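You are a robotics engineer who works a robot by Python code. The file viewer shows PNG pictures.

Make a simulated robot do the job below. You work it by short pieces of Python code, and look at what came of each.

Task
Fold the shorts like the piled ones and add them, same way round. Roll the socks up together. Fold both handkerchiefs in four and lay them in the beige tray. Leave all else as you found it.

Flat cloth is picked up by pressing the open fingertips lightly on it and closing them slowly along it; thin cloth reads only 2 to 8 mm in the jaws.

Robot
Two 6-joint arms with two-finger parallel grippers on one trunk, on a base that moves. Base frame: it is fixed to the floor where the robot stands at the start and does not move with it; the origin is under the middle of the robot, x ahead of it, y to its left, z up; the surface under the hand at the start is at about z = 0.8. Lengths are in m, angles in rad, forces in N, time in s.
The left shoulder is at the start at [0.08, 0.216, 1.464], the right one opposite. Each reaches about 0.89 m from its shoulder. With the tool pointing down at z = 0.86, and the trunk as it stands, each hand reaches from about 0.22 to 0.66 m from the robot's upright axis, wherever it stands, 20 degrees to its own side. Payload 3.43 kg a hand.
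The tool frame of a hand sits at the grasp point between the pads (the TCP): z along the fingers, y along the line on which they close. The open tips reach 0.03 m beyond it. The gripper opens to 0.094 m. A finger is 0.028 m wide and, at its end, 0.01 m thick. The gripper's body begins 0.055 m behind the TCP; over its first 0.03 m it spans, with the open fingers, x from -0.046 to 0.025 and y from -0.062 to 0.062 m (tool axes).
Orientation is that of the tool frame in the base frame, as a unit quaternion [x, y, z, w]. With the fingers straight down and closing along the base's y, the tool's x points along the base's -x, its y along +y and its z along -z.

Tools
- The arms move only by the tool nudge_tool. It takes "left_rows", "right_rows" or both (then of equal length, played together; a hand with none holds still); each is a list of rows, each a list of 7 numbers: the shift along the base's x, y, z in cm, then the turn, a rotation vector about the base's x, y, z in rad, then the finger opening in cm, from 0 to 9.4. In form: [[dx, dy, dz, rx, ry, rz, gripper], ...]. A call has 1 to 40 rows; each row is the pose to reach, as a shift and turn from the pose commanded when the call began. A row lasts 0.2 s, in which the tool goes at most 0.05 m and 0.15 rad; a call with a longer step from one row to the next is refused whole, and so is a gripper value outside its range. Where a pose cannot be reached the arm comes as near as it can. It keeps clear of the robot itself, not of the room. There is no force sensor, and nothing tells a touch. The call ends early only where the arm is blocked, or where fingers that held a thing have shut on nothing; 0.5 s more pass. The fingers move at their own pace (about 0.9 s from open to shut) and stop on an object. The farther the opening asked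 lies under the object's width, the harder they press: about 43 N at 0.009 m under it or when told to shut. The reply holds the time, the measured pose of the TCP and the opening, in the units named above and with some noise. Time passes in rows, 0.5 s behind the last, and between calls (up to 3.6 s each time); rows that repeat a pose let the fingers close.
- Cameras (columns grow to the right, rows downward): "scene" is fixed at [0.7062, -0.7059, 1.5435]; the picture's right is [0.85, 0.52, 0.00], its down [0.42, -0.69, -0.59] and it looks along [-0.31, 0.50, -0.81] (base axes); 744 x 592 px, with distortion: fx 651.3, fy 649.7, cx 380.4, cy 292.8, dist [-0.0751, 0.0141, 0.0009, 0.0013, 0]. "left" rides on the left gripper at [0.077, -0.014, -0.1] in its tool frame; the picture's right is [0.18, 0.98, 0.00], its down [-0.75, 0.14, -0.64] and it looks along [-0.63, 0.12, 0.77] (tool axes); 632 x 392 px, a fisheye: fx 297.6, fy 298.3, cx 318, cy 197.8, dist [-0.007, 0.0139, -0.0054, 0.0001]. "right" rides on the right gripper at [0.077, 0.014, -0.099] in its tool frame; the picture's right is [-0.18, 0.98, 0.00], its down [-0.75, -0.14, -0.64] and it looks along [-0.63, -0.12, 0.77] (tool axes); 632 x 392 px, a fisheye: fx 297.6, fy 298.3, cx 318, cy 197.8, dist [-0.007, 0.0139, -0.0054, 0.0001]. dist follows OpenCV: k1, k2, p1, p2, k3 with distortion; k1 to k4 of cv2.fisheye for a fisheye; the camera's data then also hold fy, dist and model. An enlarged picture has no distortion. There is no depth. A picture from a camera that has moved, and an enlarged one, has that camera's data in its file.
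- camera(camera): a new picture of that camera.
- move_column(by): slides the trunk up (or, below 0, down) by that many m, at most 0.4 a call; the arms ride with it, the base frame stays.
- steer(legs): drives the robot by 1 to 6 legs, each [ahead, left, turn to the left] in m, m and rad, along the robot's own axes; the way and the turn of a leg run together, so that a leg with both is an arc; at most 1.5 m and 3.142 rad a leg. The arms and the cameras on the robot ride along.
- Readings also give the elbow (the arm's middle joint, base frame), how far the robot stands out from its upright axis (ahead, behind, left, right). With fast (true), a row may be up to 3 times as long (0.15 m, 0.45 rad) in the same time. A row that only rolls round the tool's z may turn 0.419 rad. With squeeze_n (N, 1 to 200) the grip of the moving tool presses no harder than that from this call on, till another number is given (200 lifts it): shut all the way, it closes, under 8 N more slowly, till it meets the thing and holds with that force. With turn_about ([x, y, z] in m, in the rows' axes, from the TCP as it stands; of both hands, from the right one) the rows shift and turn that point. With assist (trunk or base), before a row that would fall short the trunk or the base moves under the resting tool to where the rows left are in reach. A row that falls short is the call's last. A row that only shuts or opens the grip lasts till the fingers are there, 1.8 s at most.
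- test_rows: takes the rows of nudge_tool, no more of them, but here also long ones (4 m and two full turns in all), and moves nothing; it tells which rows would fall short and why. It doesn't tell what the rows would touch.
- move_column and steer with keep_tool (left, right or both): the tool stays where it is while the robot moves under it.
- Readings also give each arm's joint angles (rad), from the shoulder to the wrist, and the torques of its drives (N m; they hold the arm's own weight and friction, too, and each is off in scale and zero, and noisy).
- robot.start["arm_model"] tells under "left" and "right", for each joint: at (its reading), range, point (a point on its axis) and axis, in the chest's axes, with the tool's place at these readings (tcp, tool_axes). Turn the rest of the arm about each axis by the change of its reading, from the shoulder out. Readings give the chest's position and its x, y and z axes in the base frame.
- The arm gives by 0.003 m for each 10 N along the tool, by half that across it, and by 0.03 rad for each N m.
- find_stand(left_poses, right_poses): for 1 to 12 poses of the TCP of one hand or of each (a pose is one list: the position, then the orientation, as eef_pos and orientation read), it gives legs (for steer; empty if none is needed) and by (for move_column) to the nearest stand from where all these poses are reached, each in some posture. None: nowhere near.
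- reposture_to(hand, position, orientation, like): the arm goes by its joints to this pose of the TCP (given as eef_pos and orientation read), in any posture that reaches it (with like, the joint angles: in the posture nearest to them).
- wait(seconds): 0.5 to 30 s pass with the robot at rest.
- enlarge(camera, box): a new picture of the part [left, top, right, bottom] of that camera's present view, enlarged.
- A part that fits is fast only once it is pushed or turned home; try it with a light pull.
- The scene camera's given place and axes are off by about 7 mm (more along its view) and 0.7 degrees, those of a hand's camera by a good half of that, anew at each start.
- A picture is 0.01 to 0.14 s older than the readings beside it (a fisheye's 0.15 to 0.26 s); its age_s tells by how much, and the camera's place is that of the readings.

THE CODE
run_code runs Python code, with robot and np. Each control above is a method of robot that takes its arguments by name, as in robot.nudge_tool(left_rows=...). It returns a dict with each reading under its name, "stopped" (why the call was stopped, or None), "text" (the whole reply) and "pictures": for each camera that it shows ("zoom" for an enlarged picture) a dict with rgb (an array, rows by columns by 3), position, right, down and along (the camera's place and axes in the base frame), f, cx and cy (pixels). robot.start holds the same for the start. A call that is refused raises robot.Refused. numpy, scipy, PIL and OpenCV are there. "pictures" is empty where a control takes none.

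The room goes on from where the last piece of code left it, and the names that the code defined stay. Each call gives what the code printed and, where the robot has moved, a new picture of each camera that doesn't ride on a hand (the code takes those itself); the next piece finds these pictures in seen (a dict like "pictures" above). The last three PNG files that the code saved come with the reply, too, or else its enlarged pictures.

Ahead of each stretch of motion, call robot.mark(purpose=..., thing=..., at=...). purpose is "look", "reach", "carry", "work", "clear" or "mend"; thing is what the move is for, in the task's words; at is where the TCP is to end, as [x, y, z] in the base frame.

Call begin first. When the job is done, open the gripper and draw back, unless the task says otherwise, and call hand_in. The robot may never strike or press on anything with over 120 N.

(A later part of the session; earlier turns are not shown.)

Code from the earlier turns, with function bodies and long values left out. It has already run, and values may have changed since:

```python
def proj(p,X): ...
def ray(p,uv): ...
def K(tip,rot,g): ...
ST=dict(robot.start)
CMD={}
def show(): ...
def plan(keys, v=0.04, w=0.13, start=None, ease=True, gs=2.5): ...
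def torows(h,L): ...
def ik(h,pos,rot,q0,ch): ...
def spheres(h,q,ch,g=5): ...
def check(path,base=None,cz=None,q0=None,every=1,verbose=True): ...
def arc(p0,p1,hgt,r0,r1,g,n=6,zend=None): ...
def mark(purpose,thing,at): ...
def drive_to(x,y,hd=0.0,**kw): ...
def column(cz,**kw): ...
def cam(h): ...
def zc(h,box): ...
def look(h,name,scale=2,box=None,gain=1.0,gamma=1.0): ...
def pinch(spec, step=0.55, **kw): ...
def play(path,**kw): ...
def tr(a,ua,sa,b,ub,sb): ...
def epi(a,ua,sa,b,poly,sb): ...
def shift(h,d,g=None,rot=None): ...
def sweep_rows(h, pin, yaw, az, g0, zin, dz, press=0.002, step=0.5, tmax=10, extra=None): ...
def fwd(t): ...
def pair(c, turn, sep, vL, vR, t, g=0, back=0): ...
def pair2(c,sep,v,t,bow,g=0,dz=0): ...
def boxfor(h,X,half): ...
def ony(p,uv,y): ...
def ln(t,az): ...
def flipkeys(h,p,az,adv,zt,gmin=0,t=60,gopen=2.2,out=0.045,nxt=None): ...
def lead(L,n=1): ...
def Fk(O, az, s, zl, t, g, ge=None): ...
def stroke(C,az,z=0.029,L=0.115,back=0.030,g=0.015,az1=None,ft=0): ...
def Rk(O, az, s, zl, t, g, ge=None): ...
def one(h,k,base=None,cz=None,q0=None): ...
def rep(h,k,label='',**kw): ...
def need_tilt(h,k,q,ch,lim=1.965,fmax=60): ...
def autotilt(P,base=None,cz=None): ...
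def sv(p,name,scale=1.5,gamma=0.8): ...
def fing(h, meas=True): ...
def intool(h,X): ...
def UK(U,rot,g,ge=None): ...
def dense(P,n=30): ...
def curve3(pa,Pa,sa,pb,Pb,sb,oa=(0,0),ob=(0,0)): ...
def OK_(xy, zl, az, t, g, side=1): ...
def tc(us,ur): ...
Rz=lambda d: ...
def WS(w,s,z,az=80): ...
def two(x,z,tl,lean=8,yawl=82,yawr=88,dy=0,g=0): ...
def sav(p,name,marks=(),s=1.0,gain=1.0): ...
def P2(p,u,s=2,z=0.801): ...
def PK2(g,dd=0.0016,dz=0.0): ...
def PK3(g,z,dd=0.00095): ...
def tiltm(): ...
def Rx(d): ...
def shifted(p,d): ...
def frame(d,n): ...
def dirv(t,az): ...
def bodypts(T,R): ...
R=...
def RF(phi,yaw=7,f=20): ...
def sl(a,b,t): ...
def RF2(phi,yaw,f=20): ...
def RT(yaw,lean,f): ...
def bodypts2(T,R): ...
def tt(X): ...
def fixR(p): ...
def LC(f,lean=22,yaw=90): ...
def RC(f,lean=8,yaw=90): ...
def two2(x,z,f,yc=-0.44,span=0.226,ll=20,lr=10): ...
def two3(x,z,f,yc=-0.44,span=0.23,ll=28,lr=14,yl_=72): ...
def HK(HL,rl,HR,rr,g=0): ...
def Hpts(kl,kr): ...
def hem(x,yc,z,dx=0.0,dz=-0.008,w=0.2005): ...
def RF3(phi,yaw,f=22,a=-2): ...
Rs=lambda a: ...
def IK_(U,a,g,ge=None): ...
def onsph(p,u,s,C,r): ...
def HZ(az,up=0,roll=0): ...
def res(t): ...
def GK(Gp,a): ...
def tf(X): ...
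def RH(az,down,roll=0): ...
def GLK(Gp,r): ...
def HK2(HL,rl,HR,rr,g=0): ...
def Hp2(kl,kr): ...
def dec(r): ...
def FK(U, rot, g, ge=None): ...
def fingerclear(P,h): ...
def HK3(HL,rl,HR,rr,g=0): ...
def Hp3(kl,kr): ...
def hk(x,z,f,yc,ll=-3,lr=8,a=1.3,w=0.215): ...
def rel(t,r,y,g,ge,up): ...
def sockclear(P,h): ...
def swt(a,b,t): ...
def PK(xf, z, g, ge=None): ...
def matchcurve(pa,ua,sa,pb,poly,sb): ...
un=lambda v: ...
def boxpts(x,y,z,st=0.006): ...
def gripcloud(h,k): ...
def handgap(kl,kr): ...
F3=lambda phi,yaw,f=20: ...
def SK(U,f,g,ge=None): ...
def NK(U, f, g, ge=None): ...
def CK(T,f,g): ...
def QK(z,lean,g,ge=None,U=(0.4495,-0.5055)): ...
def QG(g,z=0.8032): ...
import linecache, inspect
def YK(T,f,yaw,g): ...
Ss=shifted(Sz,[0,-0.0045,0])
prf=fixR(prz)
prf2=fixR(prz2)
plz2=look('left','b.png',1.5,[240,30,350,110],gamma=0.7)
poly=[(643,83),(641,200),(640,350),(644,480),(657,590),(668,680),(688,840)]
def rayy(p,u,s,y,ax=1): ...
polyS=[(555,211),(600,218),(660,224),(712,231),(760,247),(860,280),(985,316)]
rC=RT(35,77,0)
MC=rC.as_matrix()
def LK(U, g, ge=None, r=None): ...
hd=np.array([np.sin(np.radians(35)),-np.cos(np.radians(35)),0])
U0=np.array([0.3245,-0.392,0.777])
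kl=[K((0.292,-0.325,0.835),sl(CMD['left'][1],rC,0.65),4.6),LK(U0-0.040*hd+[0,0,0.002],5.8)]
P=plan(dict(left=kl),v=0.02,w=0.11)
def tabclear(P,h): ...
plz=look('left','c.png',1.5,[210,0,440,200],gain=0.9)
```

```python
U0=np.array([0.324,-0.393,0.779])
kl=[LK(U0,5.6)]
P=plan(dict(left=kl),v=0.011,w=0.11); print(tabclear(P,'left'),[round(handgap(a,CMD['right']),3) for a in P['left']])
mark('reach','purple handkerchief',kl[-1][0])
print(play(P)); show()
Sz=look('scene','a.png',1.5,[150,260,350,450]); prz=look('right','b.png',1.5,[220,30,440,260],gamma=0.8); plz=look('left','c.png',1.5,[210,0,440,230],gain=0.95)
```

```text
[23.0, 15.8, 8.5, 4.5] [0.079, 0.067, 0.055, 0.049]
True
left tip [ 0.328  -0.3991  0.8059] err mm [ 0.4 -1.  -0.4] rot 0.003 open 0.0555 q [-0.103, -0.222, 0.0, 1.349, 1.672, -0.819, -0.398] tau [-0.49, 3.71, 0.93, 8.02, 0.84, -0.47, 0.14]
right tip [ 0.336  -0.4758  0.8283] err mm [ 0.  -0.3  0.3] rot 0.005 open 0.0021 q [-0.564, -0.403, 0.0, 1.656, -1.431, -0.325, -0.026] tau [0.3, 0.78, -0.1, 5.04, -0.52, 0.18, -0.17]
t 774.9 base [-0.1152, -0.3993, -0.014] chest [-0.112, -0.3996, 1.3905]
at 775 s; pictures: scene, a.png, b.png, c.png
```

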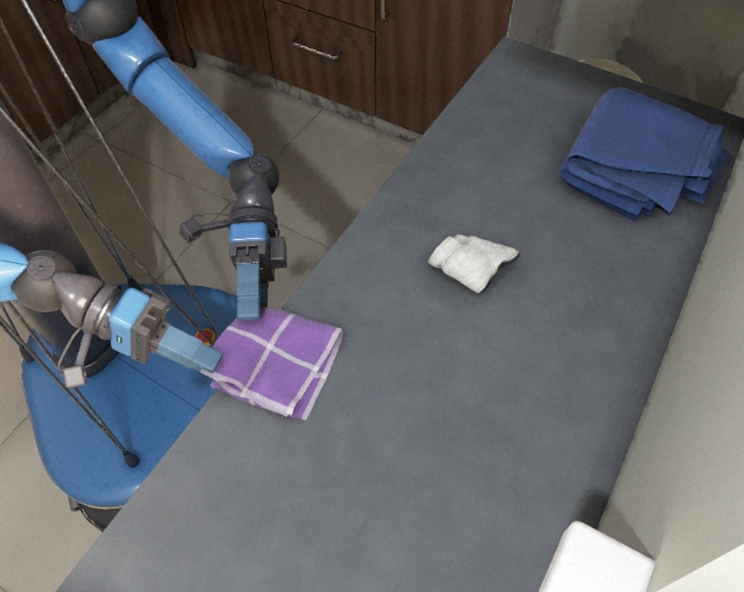

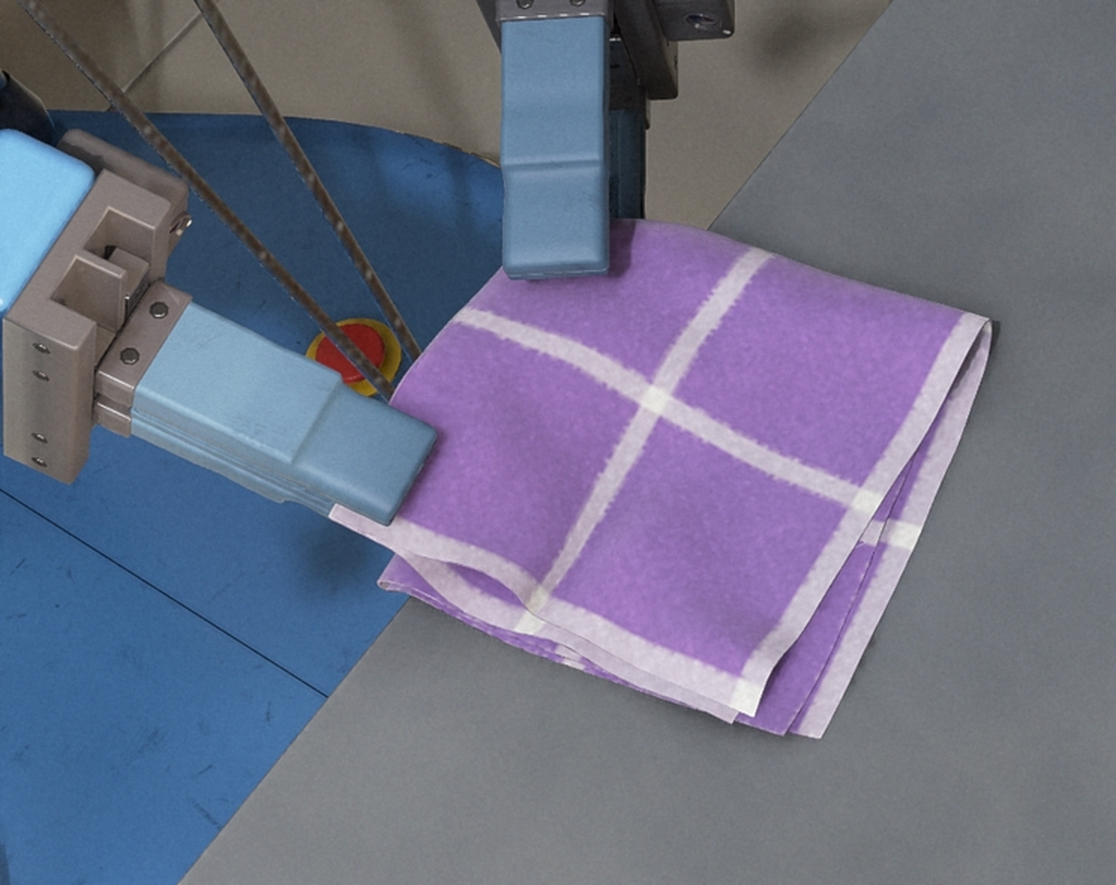

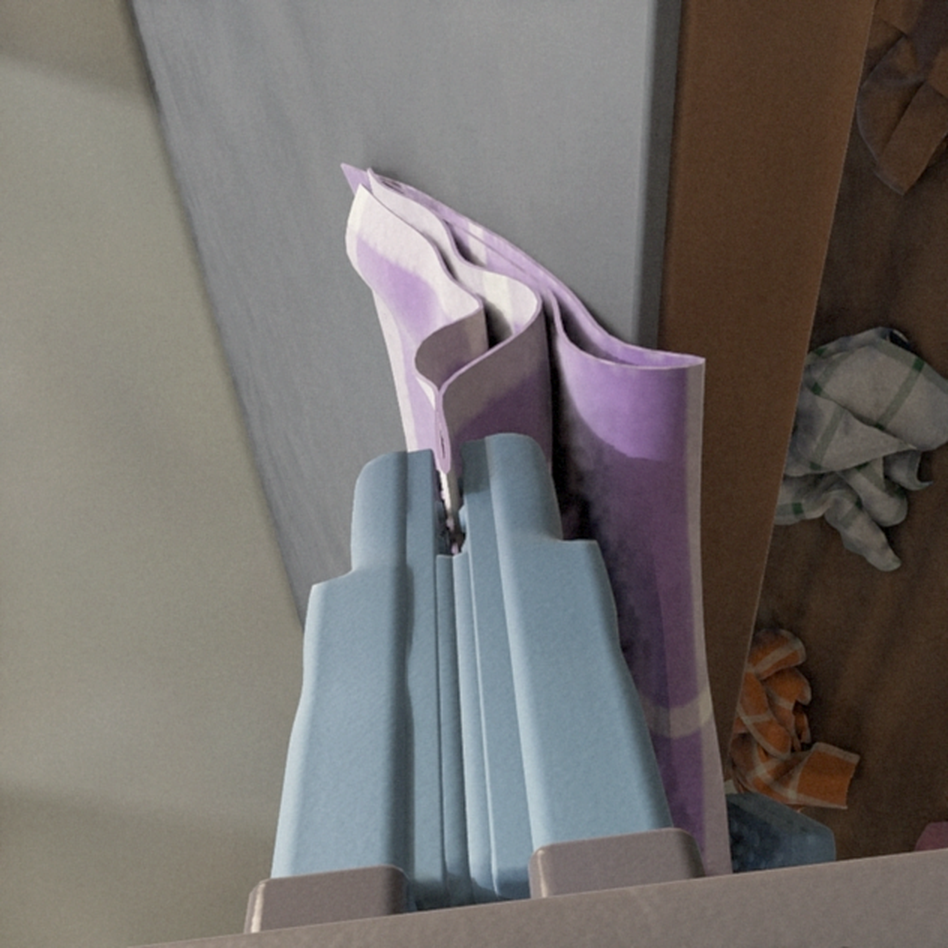

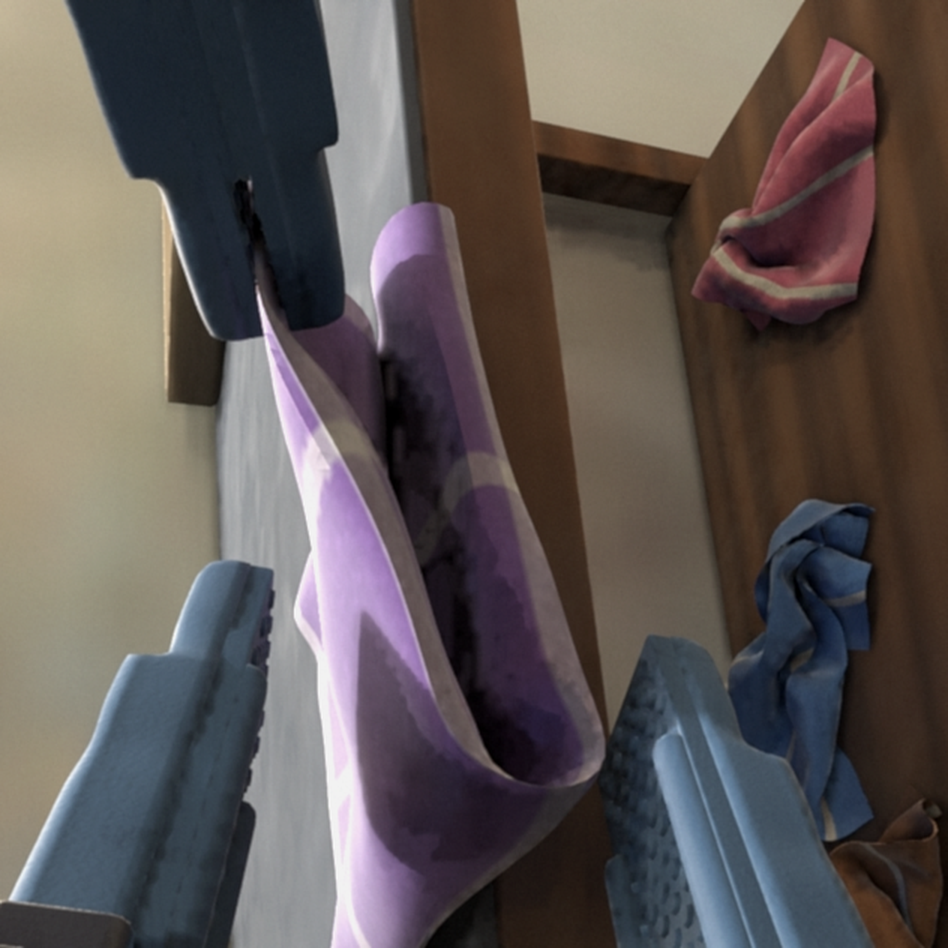

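```python
kl=[LK((0.322,-0.392,0.795),3.2,3.6),LK((0.321,-0.391,0.806),1.4,1.8),LK((0.321,-0.391,0.811),0,0.5),LK((0.3205,-0.391,0.813),0,0.4)]
P=plan(dict(left=kl),v=[0.01,0.01,0.01,0.0011],gs=0.8,ease=False); print(len(P['left']),tabclear(P,'left'))
mark('reach','purple handkerchief',kl[-1][0])
print(play(P)); show()
Sz=look('scene','a.png',1.5,[150,260,350,450]); prz=look('right','b.png',1.5,[220,30,440,260],gamma=0.8); plz=look('left','c.png',1.5,[210,0,440,230],gain=0.95)
```

```text
9 [5.1, 5.7, 6.2, 6.8, 7.9, 8.7, 8.8, 9.2, 9.7]
True
left tip [ 0.3211 -0.3917  0.8146] err mm [ 0.4 -0.3 -0.4] rot 0.004 open 0.0061 q [-0.075, -0.257, 0.0, 1.41, 1.632, -0.841, -0.356] tau [-0.92, 2.8, 1.26, 8.14, 0.84, -0.29, 0.18]
right tip [ 0.336  -0.4757  0.8283] err mm [ 0.  -0.2  0.3] rot 0.005 open 0.0021 q [-0.564, -0.403, 0.0, 1.656, -1.431, -0.325, -0.026] tau [0.13, 0.68, -0.2, 5.03, -0.51, 0.07, -0.19]
t 781.8 base [-0.1152, -0.3993, -0.014] chest [-0.112, -0.3996, 1.3905]
at 784 s; pictures: scene, a.png, b.png, c.png
```

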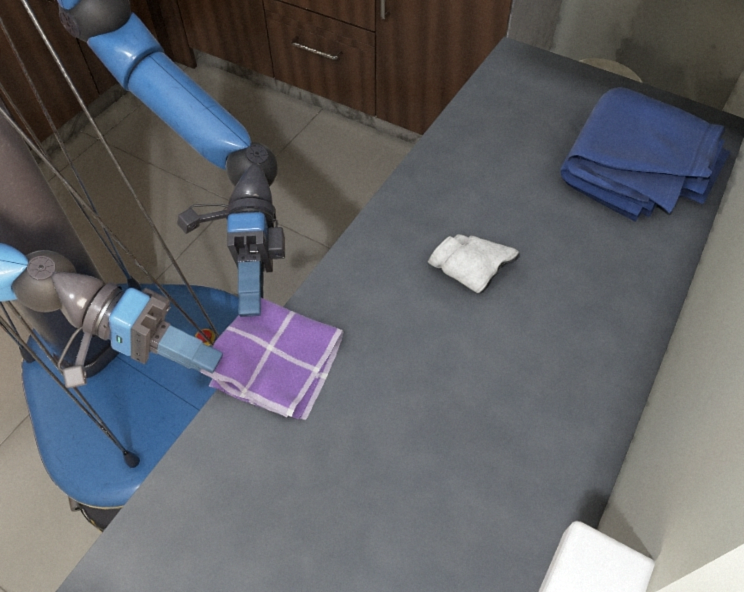

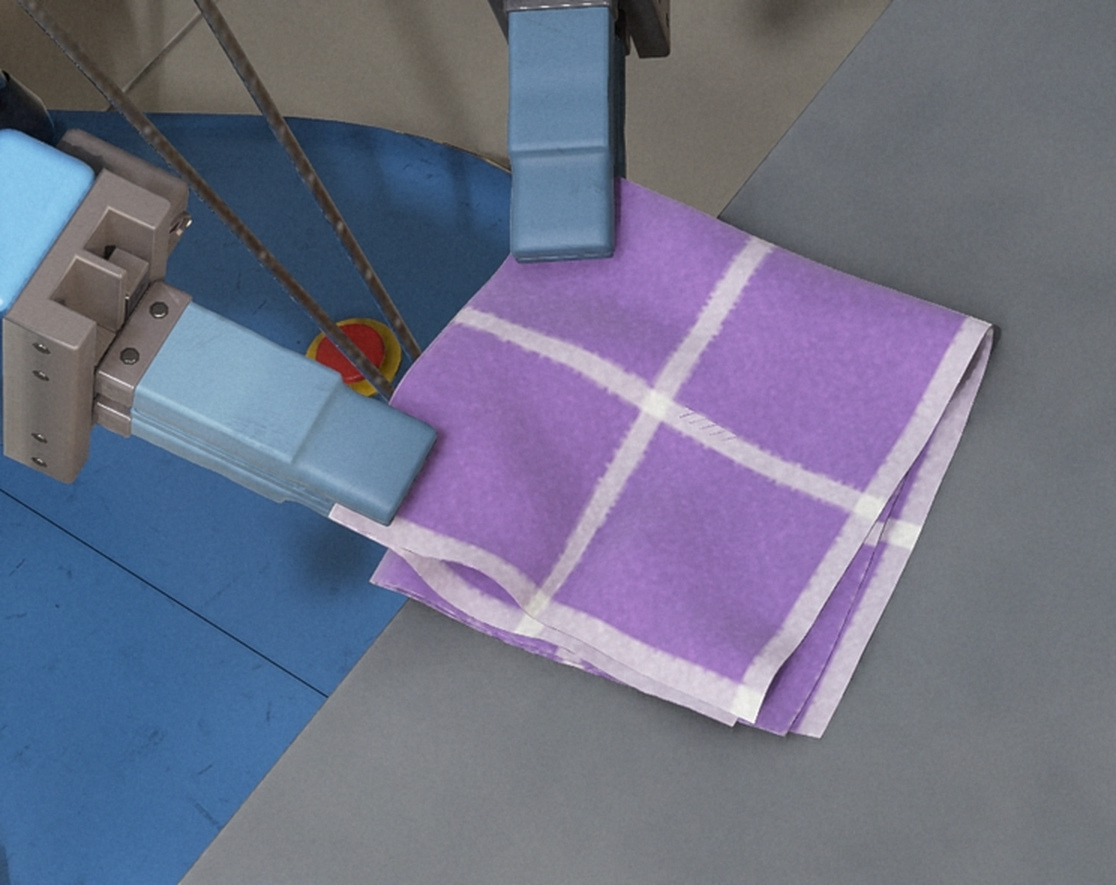

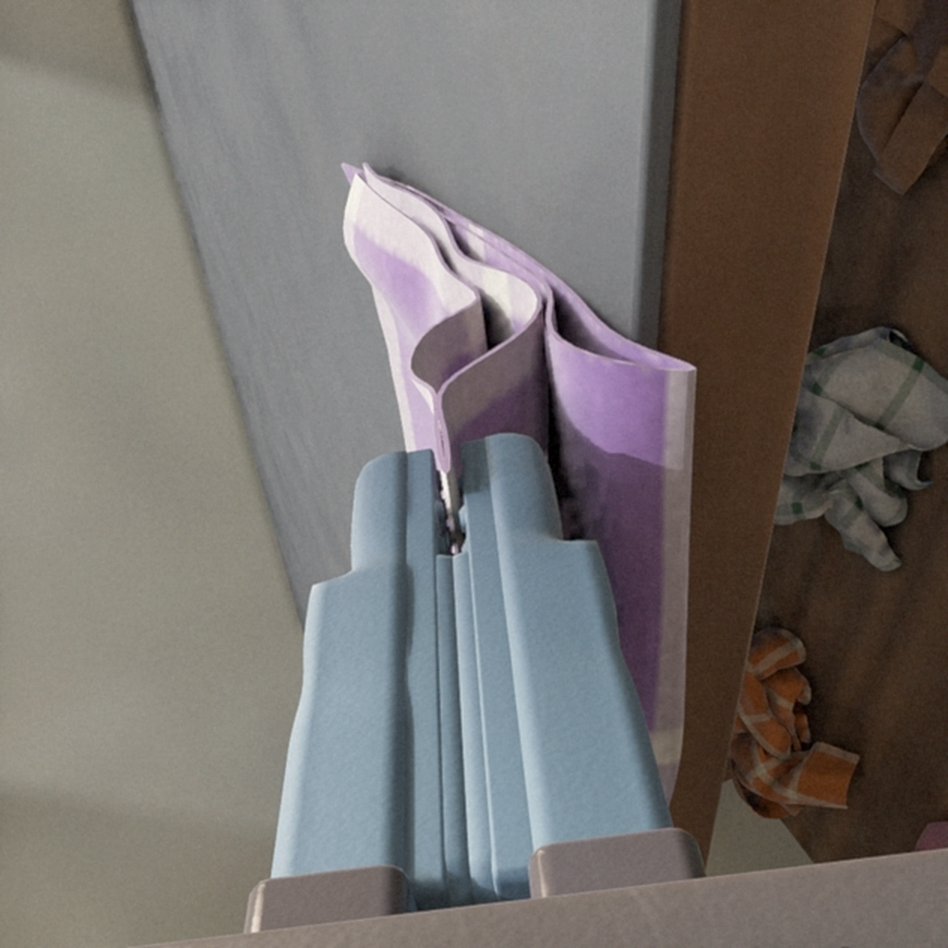

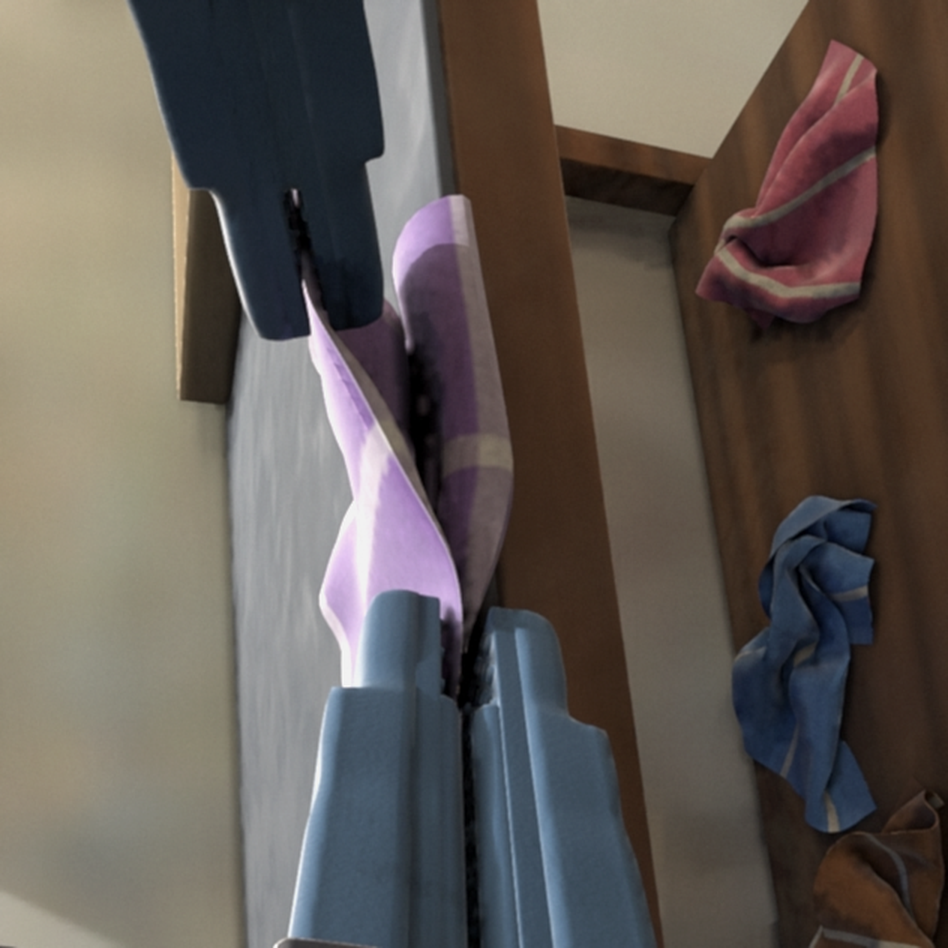

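```python
kr=[YK((0.337,-0.4755,0.833),70,12,1.6),YK((0.308,-0.481,0.832),70,12,2.4),YK((0.284,-0.464,0.818),72,11,4.2),YK((0.288,-0.442,0.803),74,10,5.0)]
P=plan(dict(right=kr),v=[0.008,0.01,0.016,0.016],w=0.08,gs=0.9); check(P,every=3); print(tabclear(P,'right'),[round(handgap(CMD['left'],a),3) for a in P['right']])
kf=YK((0.341,-0.433,0.803),74,10,5.0); print(tabclear({'right':[kf]},'right'),handgap(CMD['left'],kf))
mark('reach','purple handkerchief',kf[0])
print(play(P)); show()
Sz=look('scene','a.png',1.5,[150,260,350,450]); prz=look('right','b.png',1.5,[220,30,440,260],gamma=0.8); plz=look('left','c.png',1.5,[210,0,440,230],gain=0.95)
```

```text
0 | r [-0.55 -0.40  1.66 -1.39 -0.31 -0.08] e0.000 wall0.473 sill0.46 tab9.000 | gap 0.065
 3 | r [-0.57 -0.43  1.69 -1.40 -0.33 -0.06] e0.000 wall0.482 sill0.47 tab9.000 | gap 0.067
 6 | r [-0.77 -0.47  1.66 -1.58 -0.52  0.20] e0.000 wall0.517 sill0.50 tab9.000 | gap 0.063
 9 | r [-0.93 -0.38  1.49 -1.67 -0.71  0.37] e0.000 wall0.516 sill0.51 tab9.000 | gap 0.037
[18.2, 17.3, 16.9, 22.8, 33.3, 43.7, 55.1, 59.4, 54.8, 50.6] [0.062, 0.062, 0.063, 0.064, 0.066, 0.066, 0.059, 0.051, 0.039, 0.031]
[3.4] 0.021490903486707742
True
left tip [ 0.321  -0.3918  0.8146] err mm [ 0.3 -0.4 -0.4] rot 0.004 open 0.0061 q [-0.075, -0.257, 0.0, 1.41, 1.63, -0.841, -0.356] tau [-1.09, 3.44, 1.13, 7.96, 0.98, -0.4, 0.16]
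right tip [ 0.2881 -0.4418  0.8036] err mm [0.1 0.2 0.6] rot 0.004 open 0.0503 q [-0.941, -0.384, 0.0, 1.503, -1.66, -0.717, 0.372] tau [0.64, 0.01, -0.13, 4.78, -0.76, -0.37, -0.22]
t 786.7 base [-0.1152, -0.3993, -0.014] chest [-0.1121, -0.3996, 1.3905]
at 789 s; pictures: scene, a.png, b.png, c.png
```

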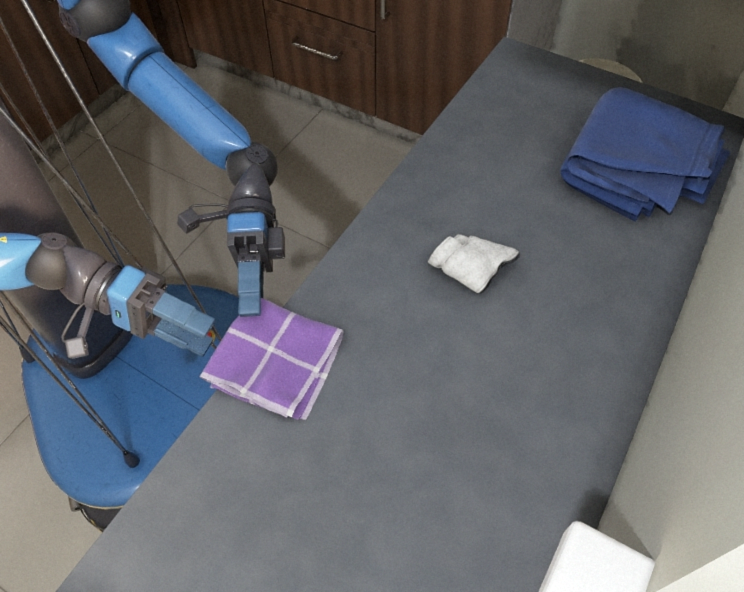

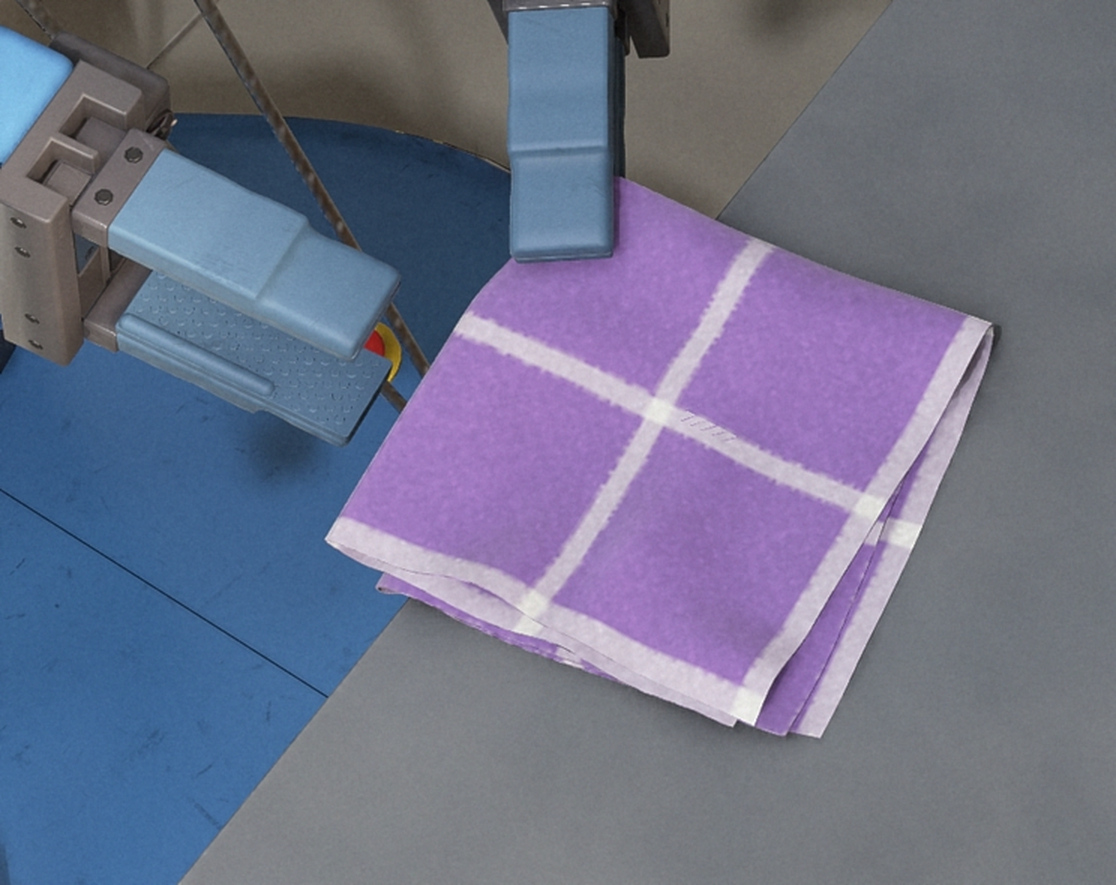

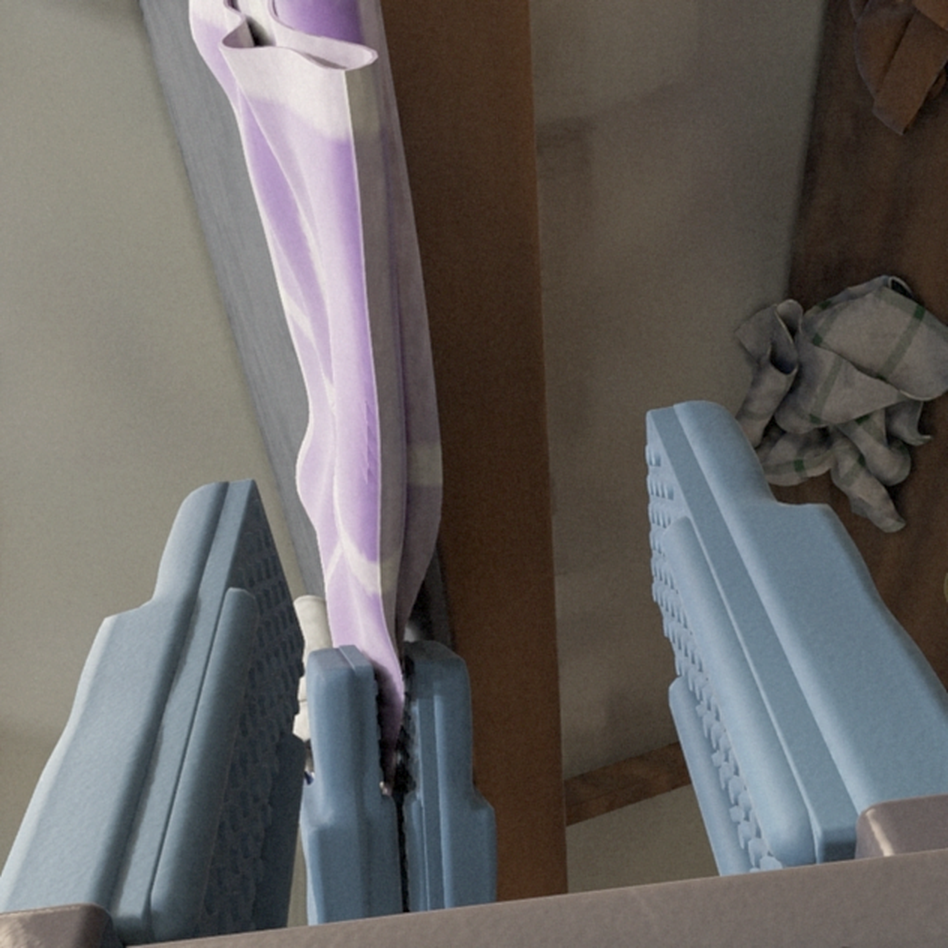

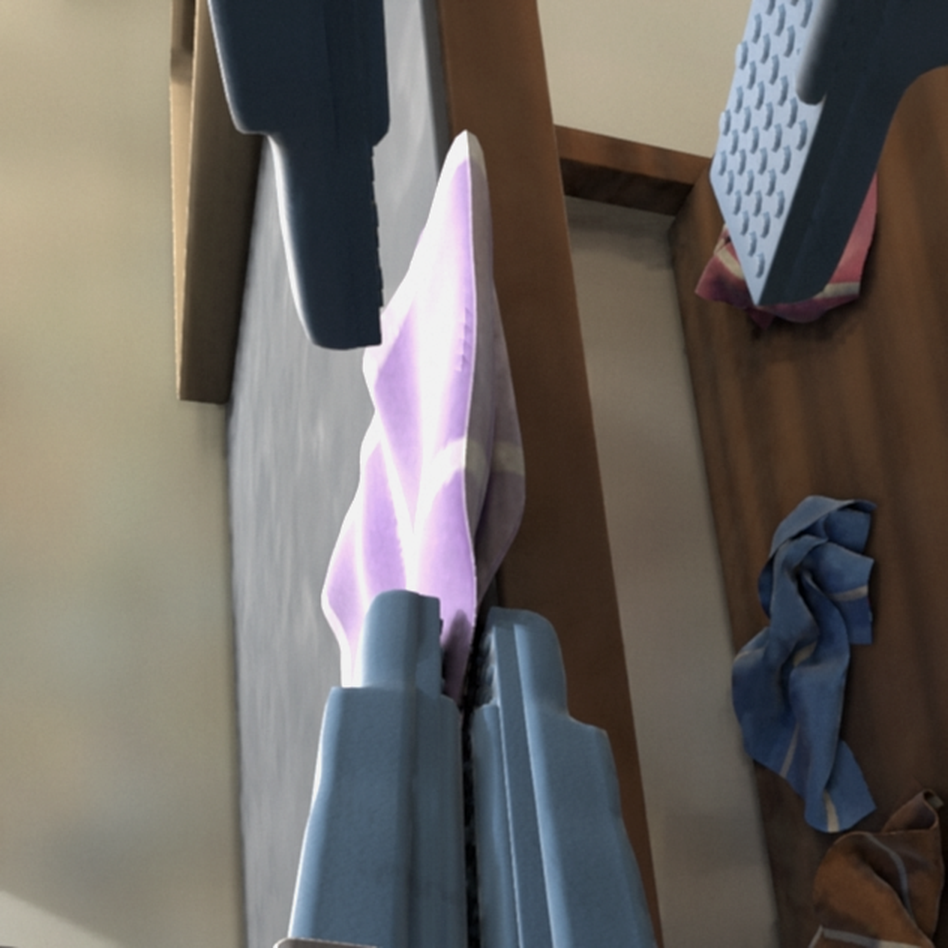

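```python
Ss=shifted(Sz,[0,-0.0045,0]); prf=fixR(prz)
prz2=look('right','a.png',1.5,[235,0,355,110],gamma=0.9,gain=0.95); prf2=fixR(prz2)
Sz2=look('scene','b.png',1.5,[185,340,265,420]); Ss2=shifted(Sz2,[0,-0.0045,0])
print('upper stripe S/R',tr(Ss,(455,323),1.5,prf,(392,570),1.5),'L/R',tr(plz,(480,458),1.5,prf,(392,570),1.5))
print('lower stripe L/R',tr(plz,(515,458),1.5,prf,(432,465),1.5))
print('upper end S/R',tr(Ss,(326,541),1.5,prf,(372,58),1.5),'L/R',tr(plz,(470,131),1.5,prf,(372,58),1.5))
```

```text
upper stripe S/R (array([ 0.303 , -0.4246,  0.8115]), np.float64(0.0031)) L/R (array([ 0.3095, -0.4224,  0.8093]), np.float64(0.0002))
lower stripe L/R (array([ 0.3215, -0.4318,  0.7975]), np.float64(0.0008))
upper end S/R (array([ 0.3098, -0.4954,  0.8004]), np.float64(0.0028)) L/R (array([ 0.3181, -0.4958,  0.7996]), np.float64(0.002))
at 794 s; pictures: a.png, b.png
```

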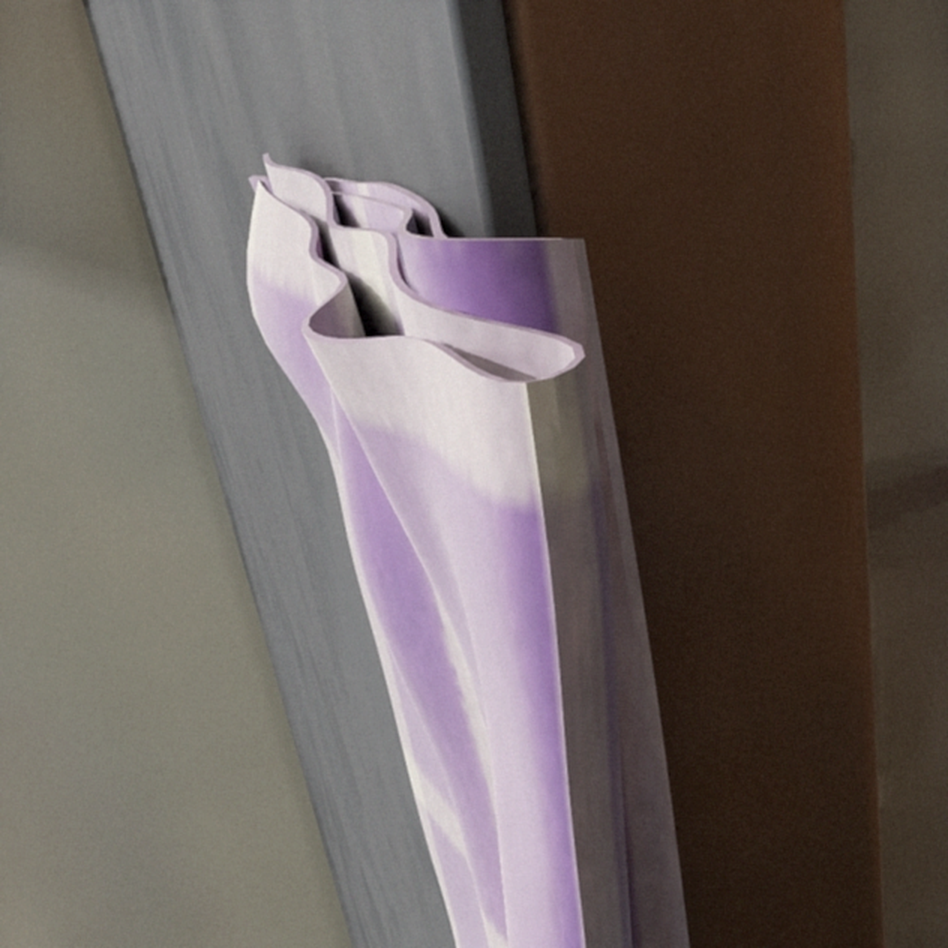

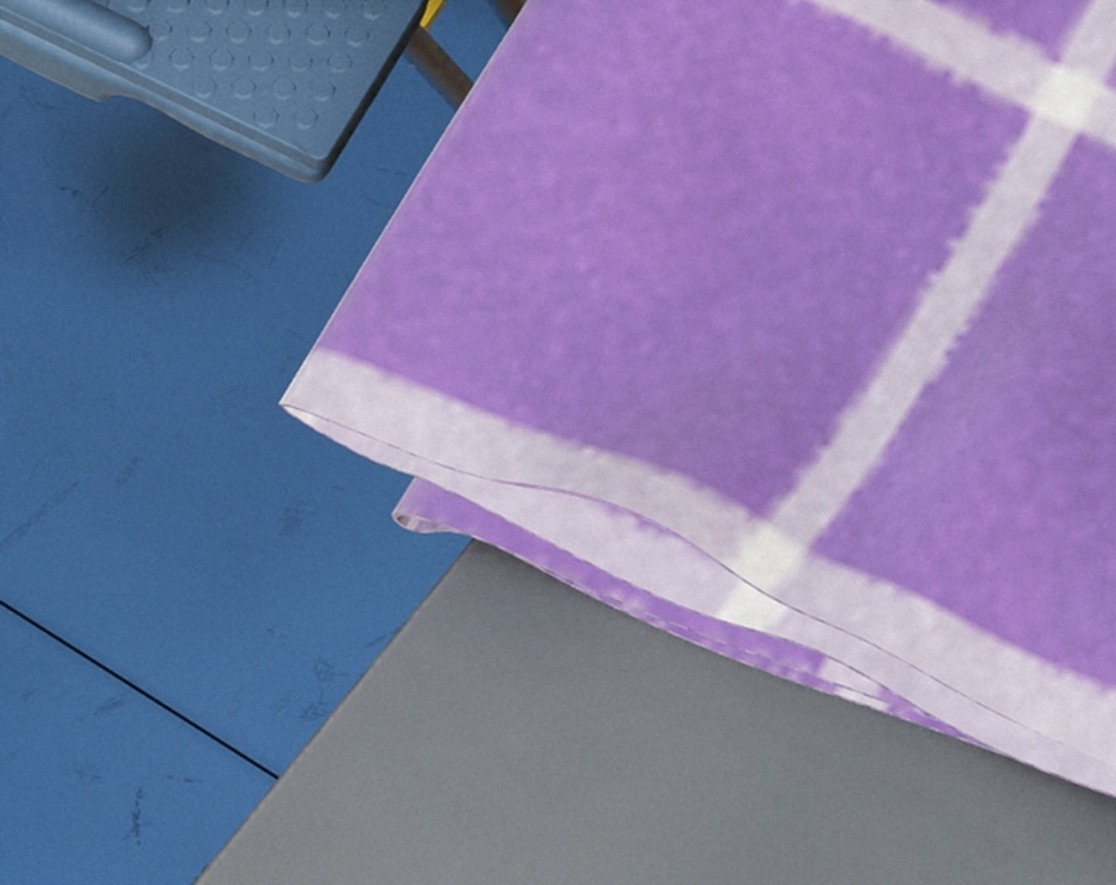

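```python
rC2=RT(32,78,0)
UL=np.array([0.3125,-0.389,0.816])
kl=[LK(UL,0,0.4,rC2),LK(UL+[-0.0005,0,0],1.0,0.9,rC2),LK(UL+[-0.001,0,0],1.7,1.7,rC2)]
kr=[YK((0.288,-0.442,0.803),80,9,4.9),YK((0.297,-0.440,0.803),84,8,4.8),YK((0.309,-0.438,0.804),86,8,4.8)]
P=plan(dict(left=kl,right=kr),v=[0.004,0.006,0.006],w=0.05,gs=0.6); check(P,every=2); print(tabclear(P,'right'),tabclear(P,'left'),[round(handgap(b,a),3) for a,b in zip(P['right'],P['left'])])
kf=YK((0.336,-0.434,0.803),88,8,3.0); print(tabclear({'right':[kf]},'right'),handgap(kl[-1],kf)); print(robot.test_rows(right_rows=torows('right',P['right']+[kf]))['text'])
```

```text
0 | l [-0.06 -0.25  1.40  1.63 -0.87 -0.36] e0.000 wall0.490 sill0.50 tab9.000 | r [-0.94 -0.37  1.47 -1.72 -0.73  0.43] e0.000 wall0.517 sill0.51 tab9.000 | gap 0.042
 2 | l [-0.03 -0.24  1.40  1.61 -0.94 -0.37] e0.000 wall0.495 sill0.51 tab9.000 | r [-0.97 -0.33  1.36 -1.86 -0.84  0.59] e0.000 wall0.520 sill0.51 tab9.000 | gap 0.042
 4 | l [-0.03 -0.25  1.41  1.61 -0.94 -0.36] e0.000 wall0.495 sill0.50 tab9.000 | r [-0.95 -0.28  1.26 -1.98 -0.88  0.70] e0.000 wall0.510 sill0.50 tab9.000 | gap 0.035
 6 | l [-0.03 -0.25  1.43  1.60 -0.93 -0.34] e0.000 wall0.494 sill0.50 tab9.000 | r [-0.91 -0.25  1.22 -2.04 -0.88  0.74] e0.000 wall0.502 sill0.50 tab9.000 | gap 0.031
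[51.2, 52.3, 52.9, 46.6, 40.2, 34.2, 30.7] [12.6, 16.5, 17.8, 18.0, 18.2, 18.4, 18.6] [0.03, 0.03, 0.03, 0.027, 0.025, 0.024, 0.024]
[2.6] 0.02141350656238455
every row is in reach
at 797 s; pictures: scene
```

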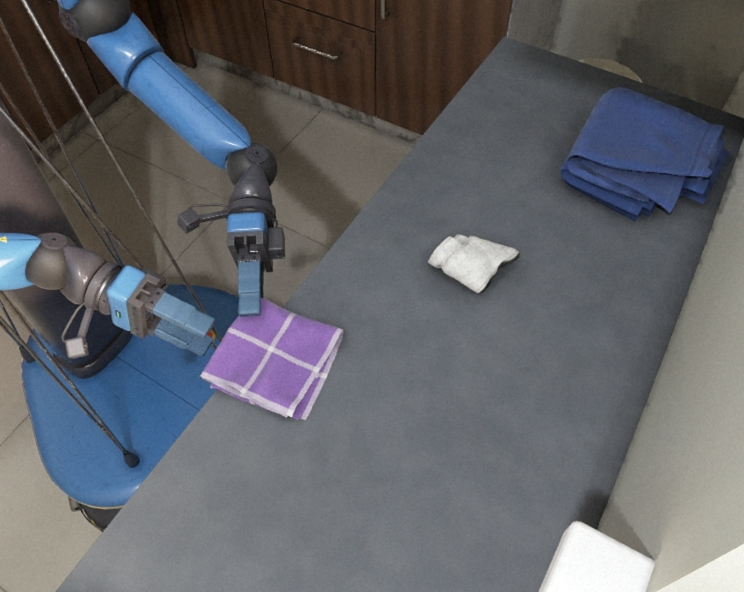

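```python
mark('reach','purple handkerchief',kf[0])
print(play(P)); show()
Sz=look('scene','a.png',1.5,[150,260,350,450]); prz=look('right','b.png',1.5,[220,30,440,260],gamma=0.8); plz=look('left','c.png',1.5,[210,0,440,230],gain=0.95)
```

```text
True
left tip [ 0.3127 -0.3905  0.8246] err mm [ 0.2 -0.   0.2] rot 0.004 open 0.0175 q [-0.033, -0.26, 0.0, 1.433, 1.6, -0.939, -0.344] tau [-0.99, 3.37, 1.18, 7.95, 1.03, -0.35, 0.15]
right tip [ 0.3091 -0.438   0.8037] err mm [ 0.1 -0.  -0.3] rot 0.005 open 0.0473 q [-0.925, -0.262, 0.0, 1.23, -2.032, -0.887, 0.74] tau [0.09, 1.49, -0.22, 4.29, -0.76, -0.99, -0.22]
t 799.7 base [-0.1152, -0.3993, -0.014] chest [-0.1121, -0.3996, 1.3905]
at 800 s; pictures: scene, a.png, b.png, c.png
```

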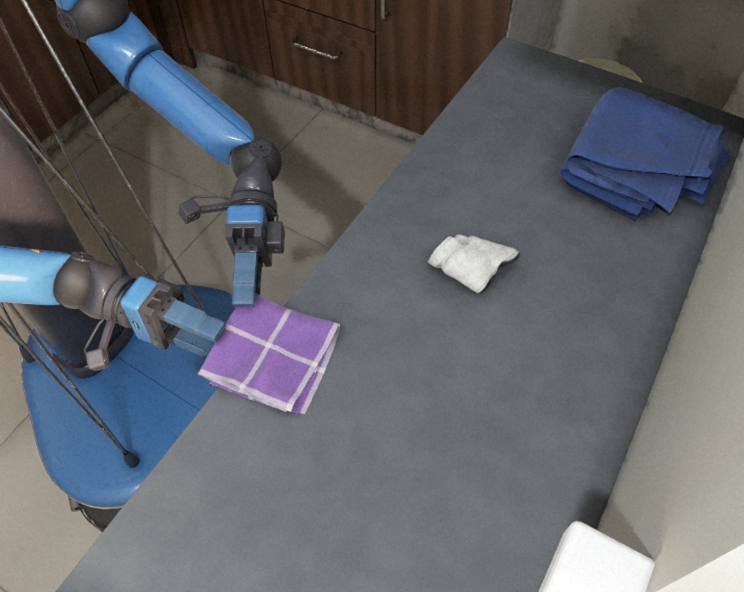

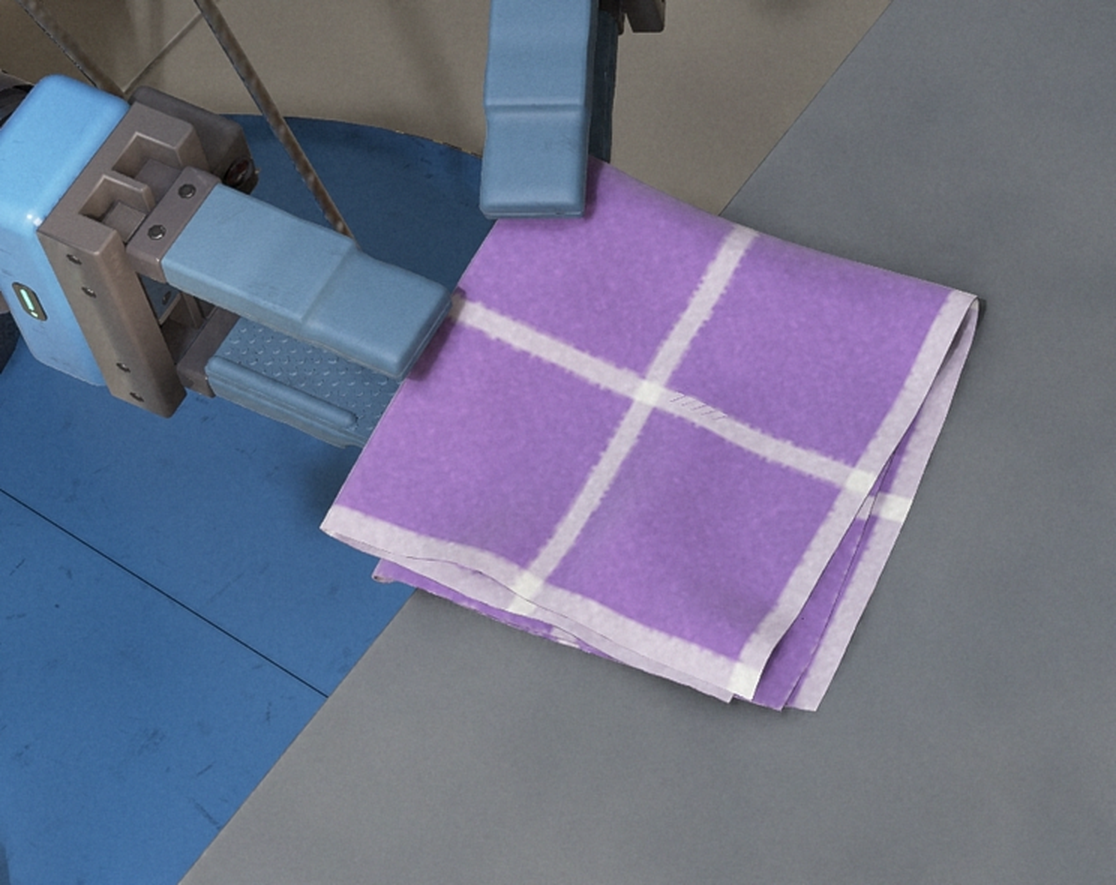

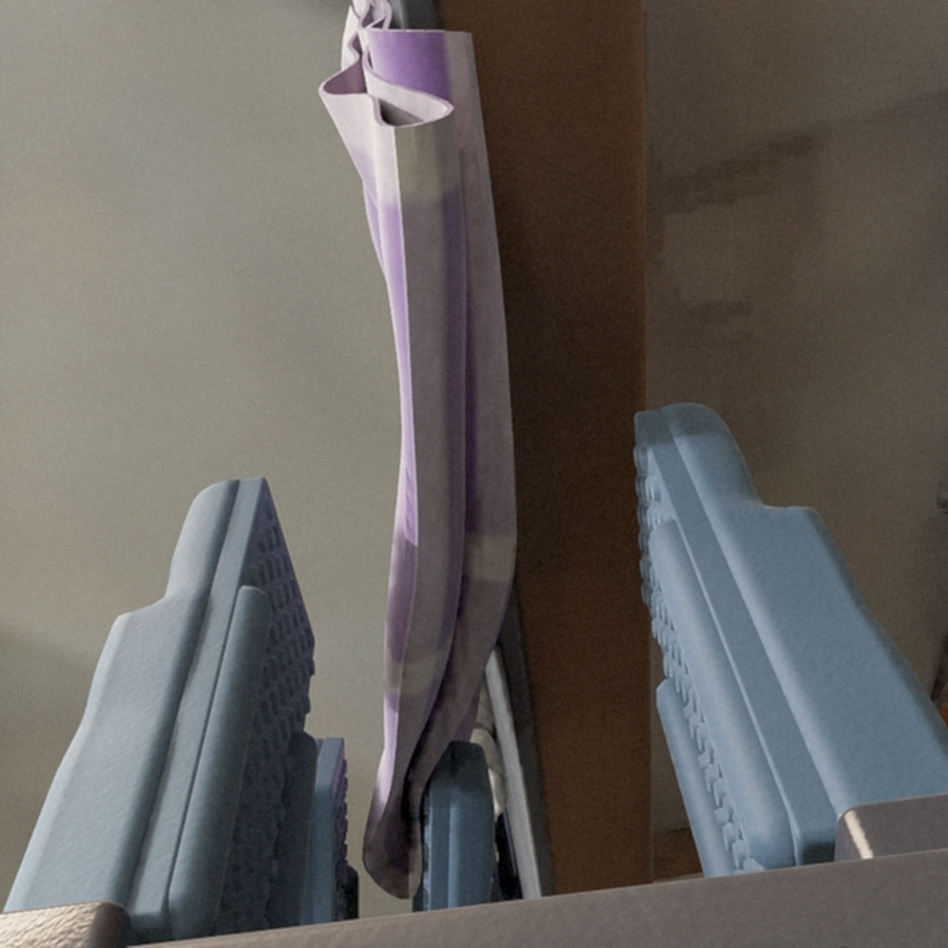

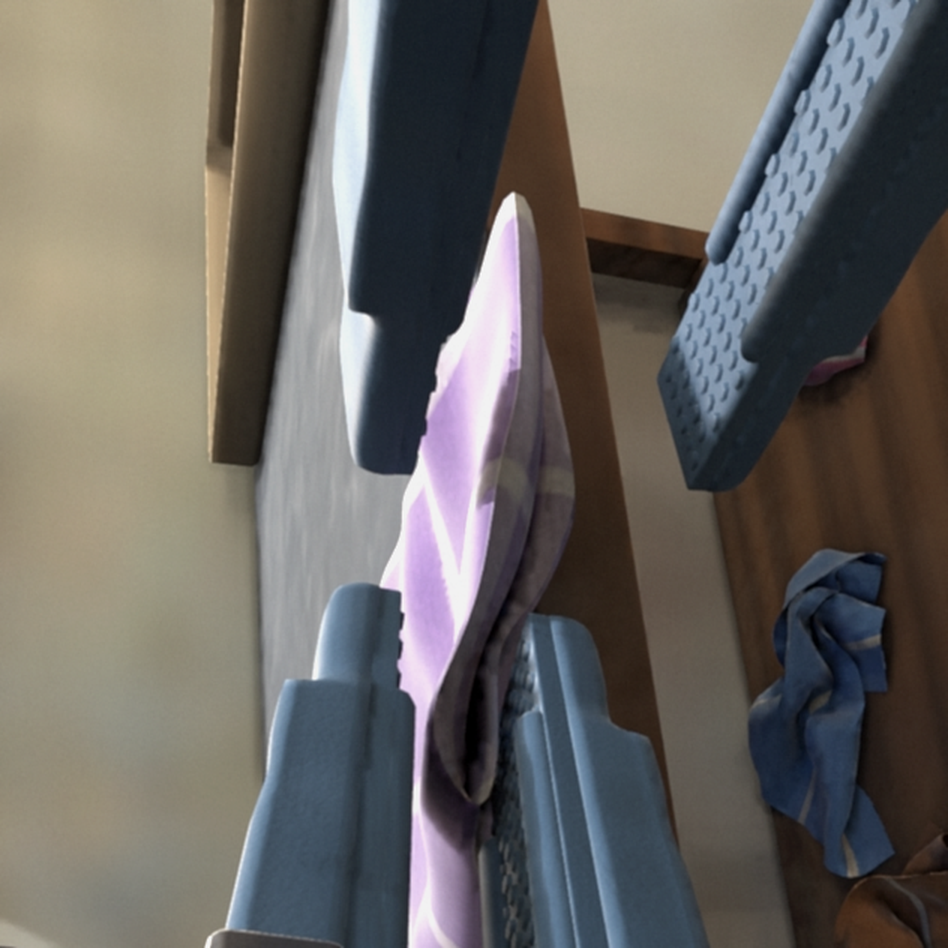

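```python
Ss=shifted(Sz,[0,-0.0045,0]); prf=fixR(prz)
print('upper stripe S/R',tr(Ss,(452,302),1.5,prf,(415,675),1.5),'L/R',tr(plz,(513,475),1.5,prf,(415,675),1.5),'S/L',tr(Ss,(452,302),1.5,plz,(513,475),1.5))
print('lower stripe L/R',tr(plz,(562,480),1.5,prf,(500,557),1.5))
print('upper end S/R',tr(Ss,(320,527),1.5,prf,(430,122),1.5),'L/R',tr(plz,(515,193),1.5,prf,(430,122),1.5))
print('lower end S/R',tr(Ss,(372,577),1.5,prf,(468,33),1.5))
print('corner',tr(plz,(478,802),1.5,prf,(405,895),1.5))
# where the right finger tips are seen, against the model
p=np.array(ST['right_eef_pos']); r=R.from_quat(ST['right_orientation']); g=ST['right_opening']/2
for sg in (1,-1):
    for x in (0.014,-0.014):
        X=p+r.apply([x,sg*g,0.03]); print(np.round(X,4),'S',np.round(proj(Ss,X)*1.5),'R',np.round(proj(prf,X)*1.5),'L',np.round(proj(plz,X)*1.5))
```

```text
upper stripe S/R (array([ 0.2997, -0.4202,  0.8143]), np.float64(0.0032)) L/R (array([ 0.303 , -0.4209,  0.813 ]), np.float64(0.0005)) S/L (array([ 0.2978, -0.4177,  0.8155]), np.float64(0.0006))
lower stripe L/R (array([ 0.315 , -0.4306,  0.7978]), np.float64(0.0013))
upper end S/R (array([ 0.3049, -0.4924,  0.7988]), np.float64(0.0029)) L/R (array([ 0.3133, -0.4931,  0.7995]), np.float64(0.0024))
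lower end S/R (array([ 0.3235, -0.4946,  0.792 ]), np.float64(0.0024))
corner (array([ 0.3005, -0.3659,  0.8247]), np.float64(0.0003))
[ 0.3094 -0.4521  0.7801] S [434. 469.] R [611. 431.] L [658. 370.]
[ 0.3054 -0.4244  0.7802] S [483. 393.] R [623. 605.] L [692. 488.]
[ 0.3128 -0.4517  0.8273] S [412. 391.] R [263. 490.] L [400. 350.]
[ 0.3088 -0.424   0.8273] S [463. 312.] R [313. 652.] L [417. 473.]
at 800 s; pictures: none, as the robot has not moved
```

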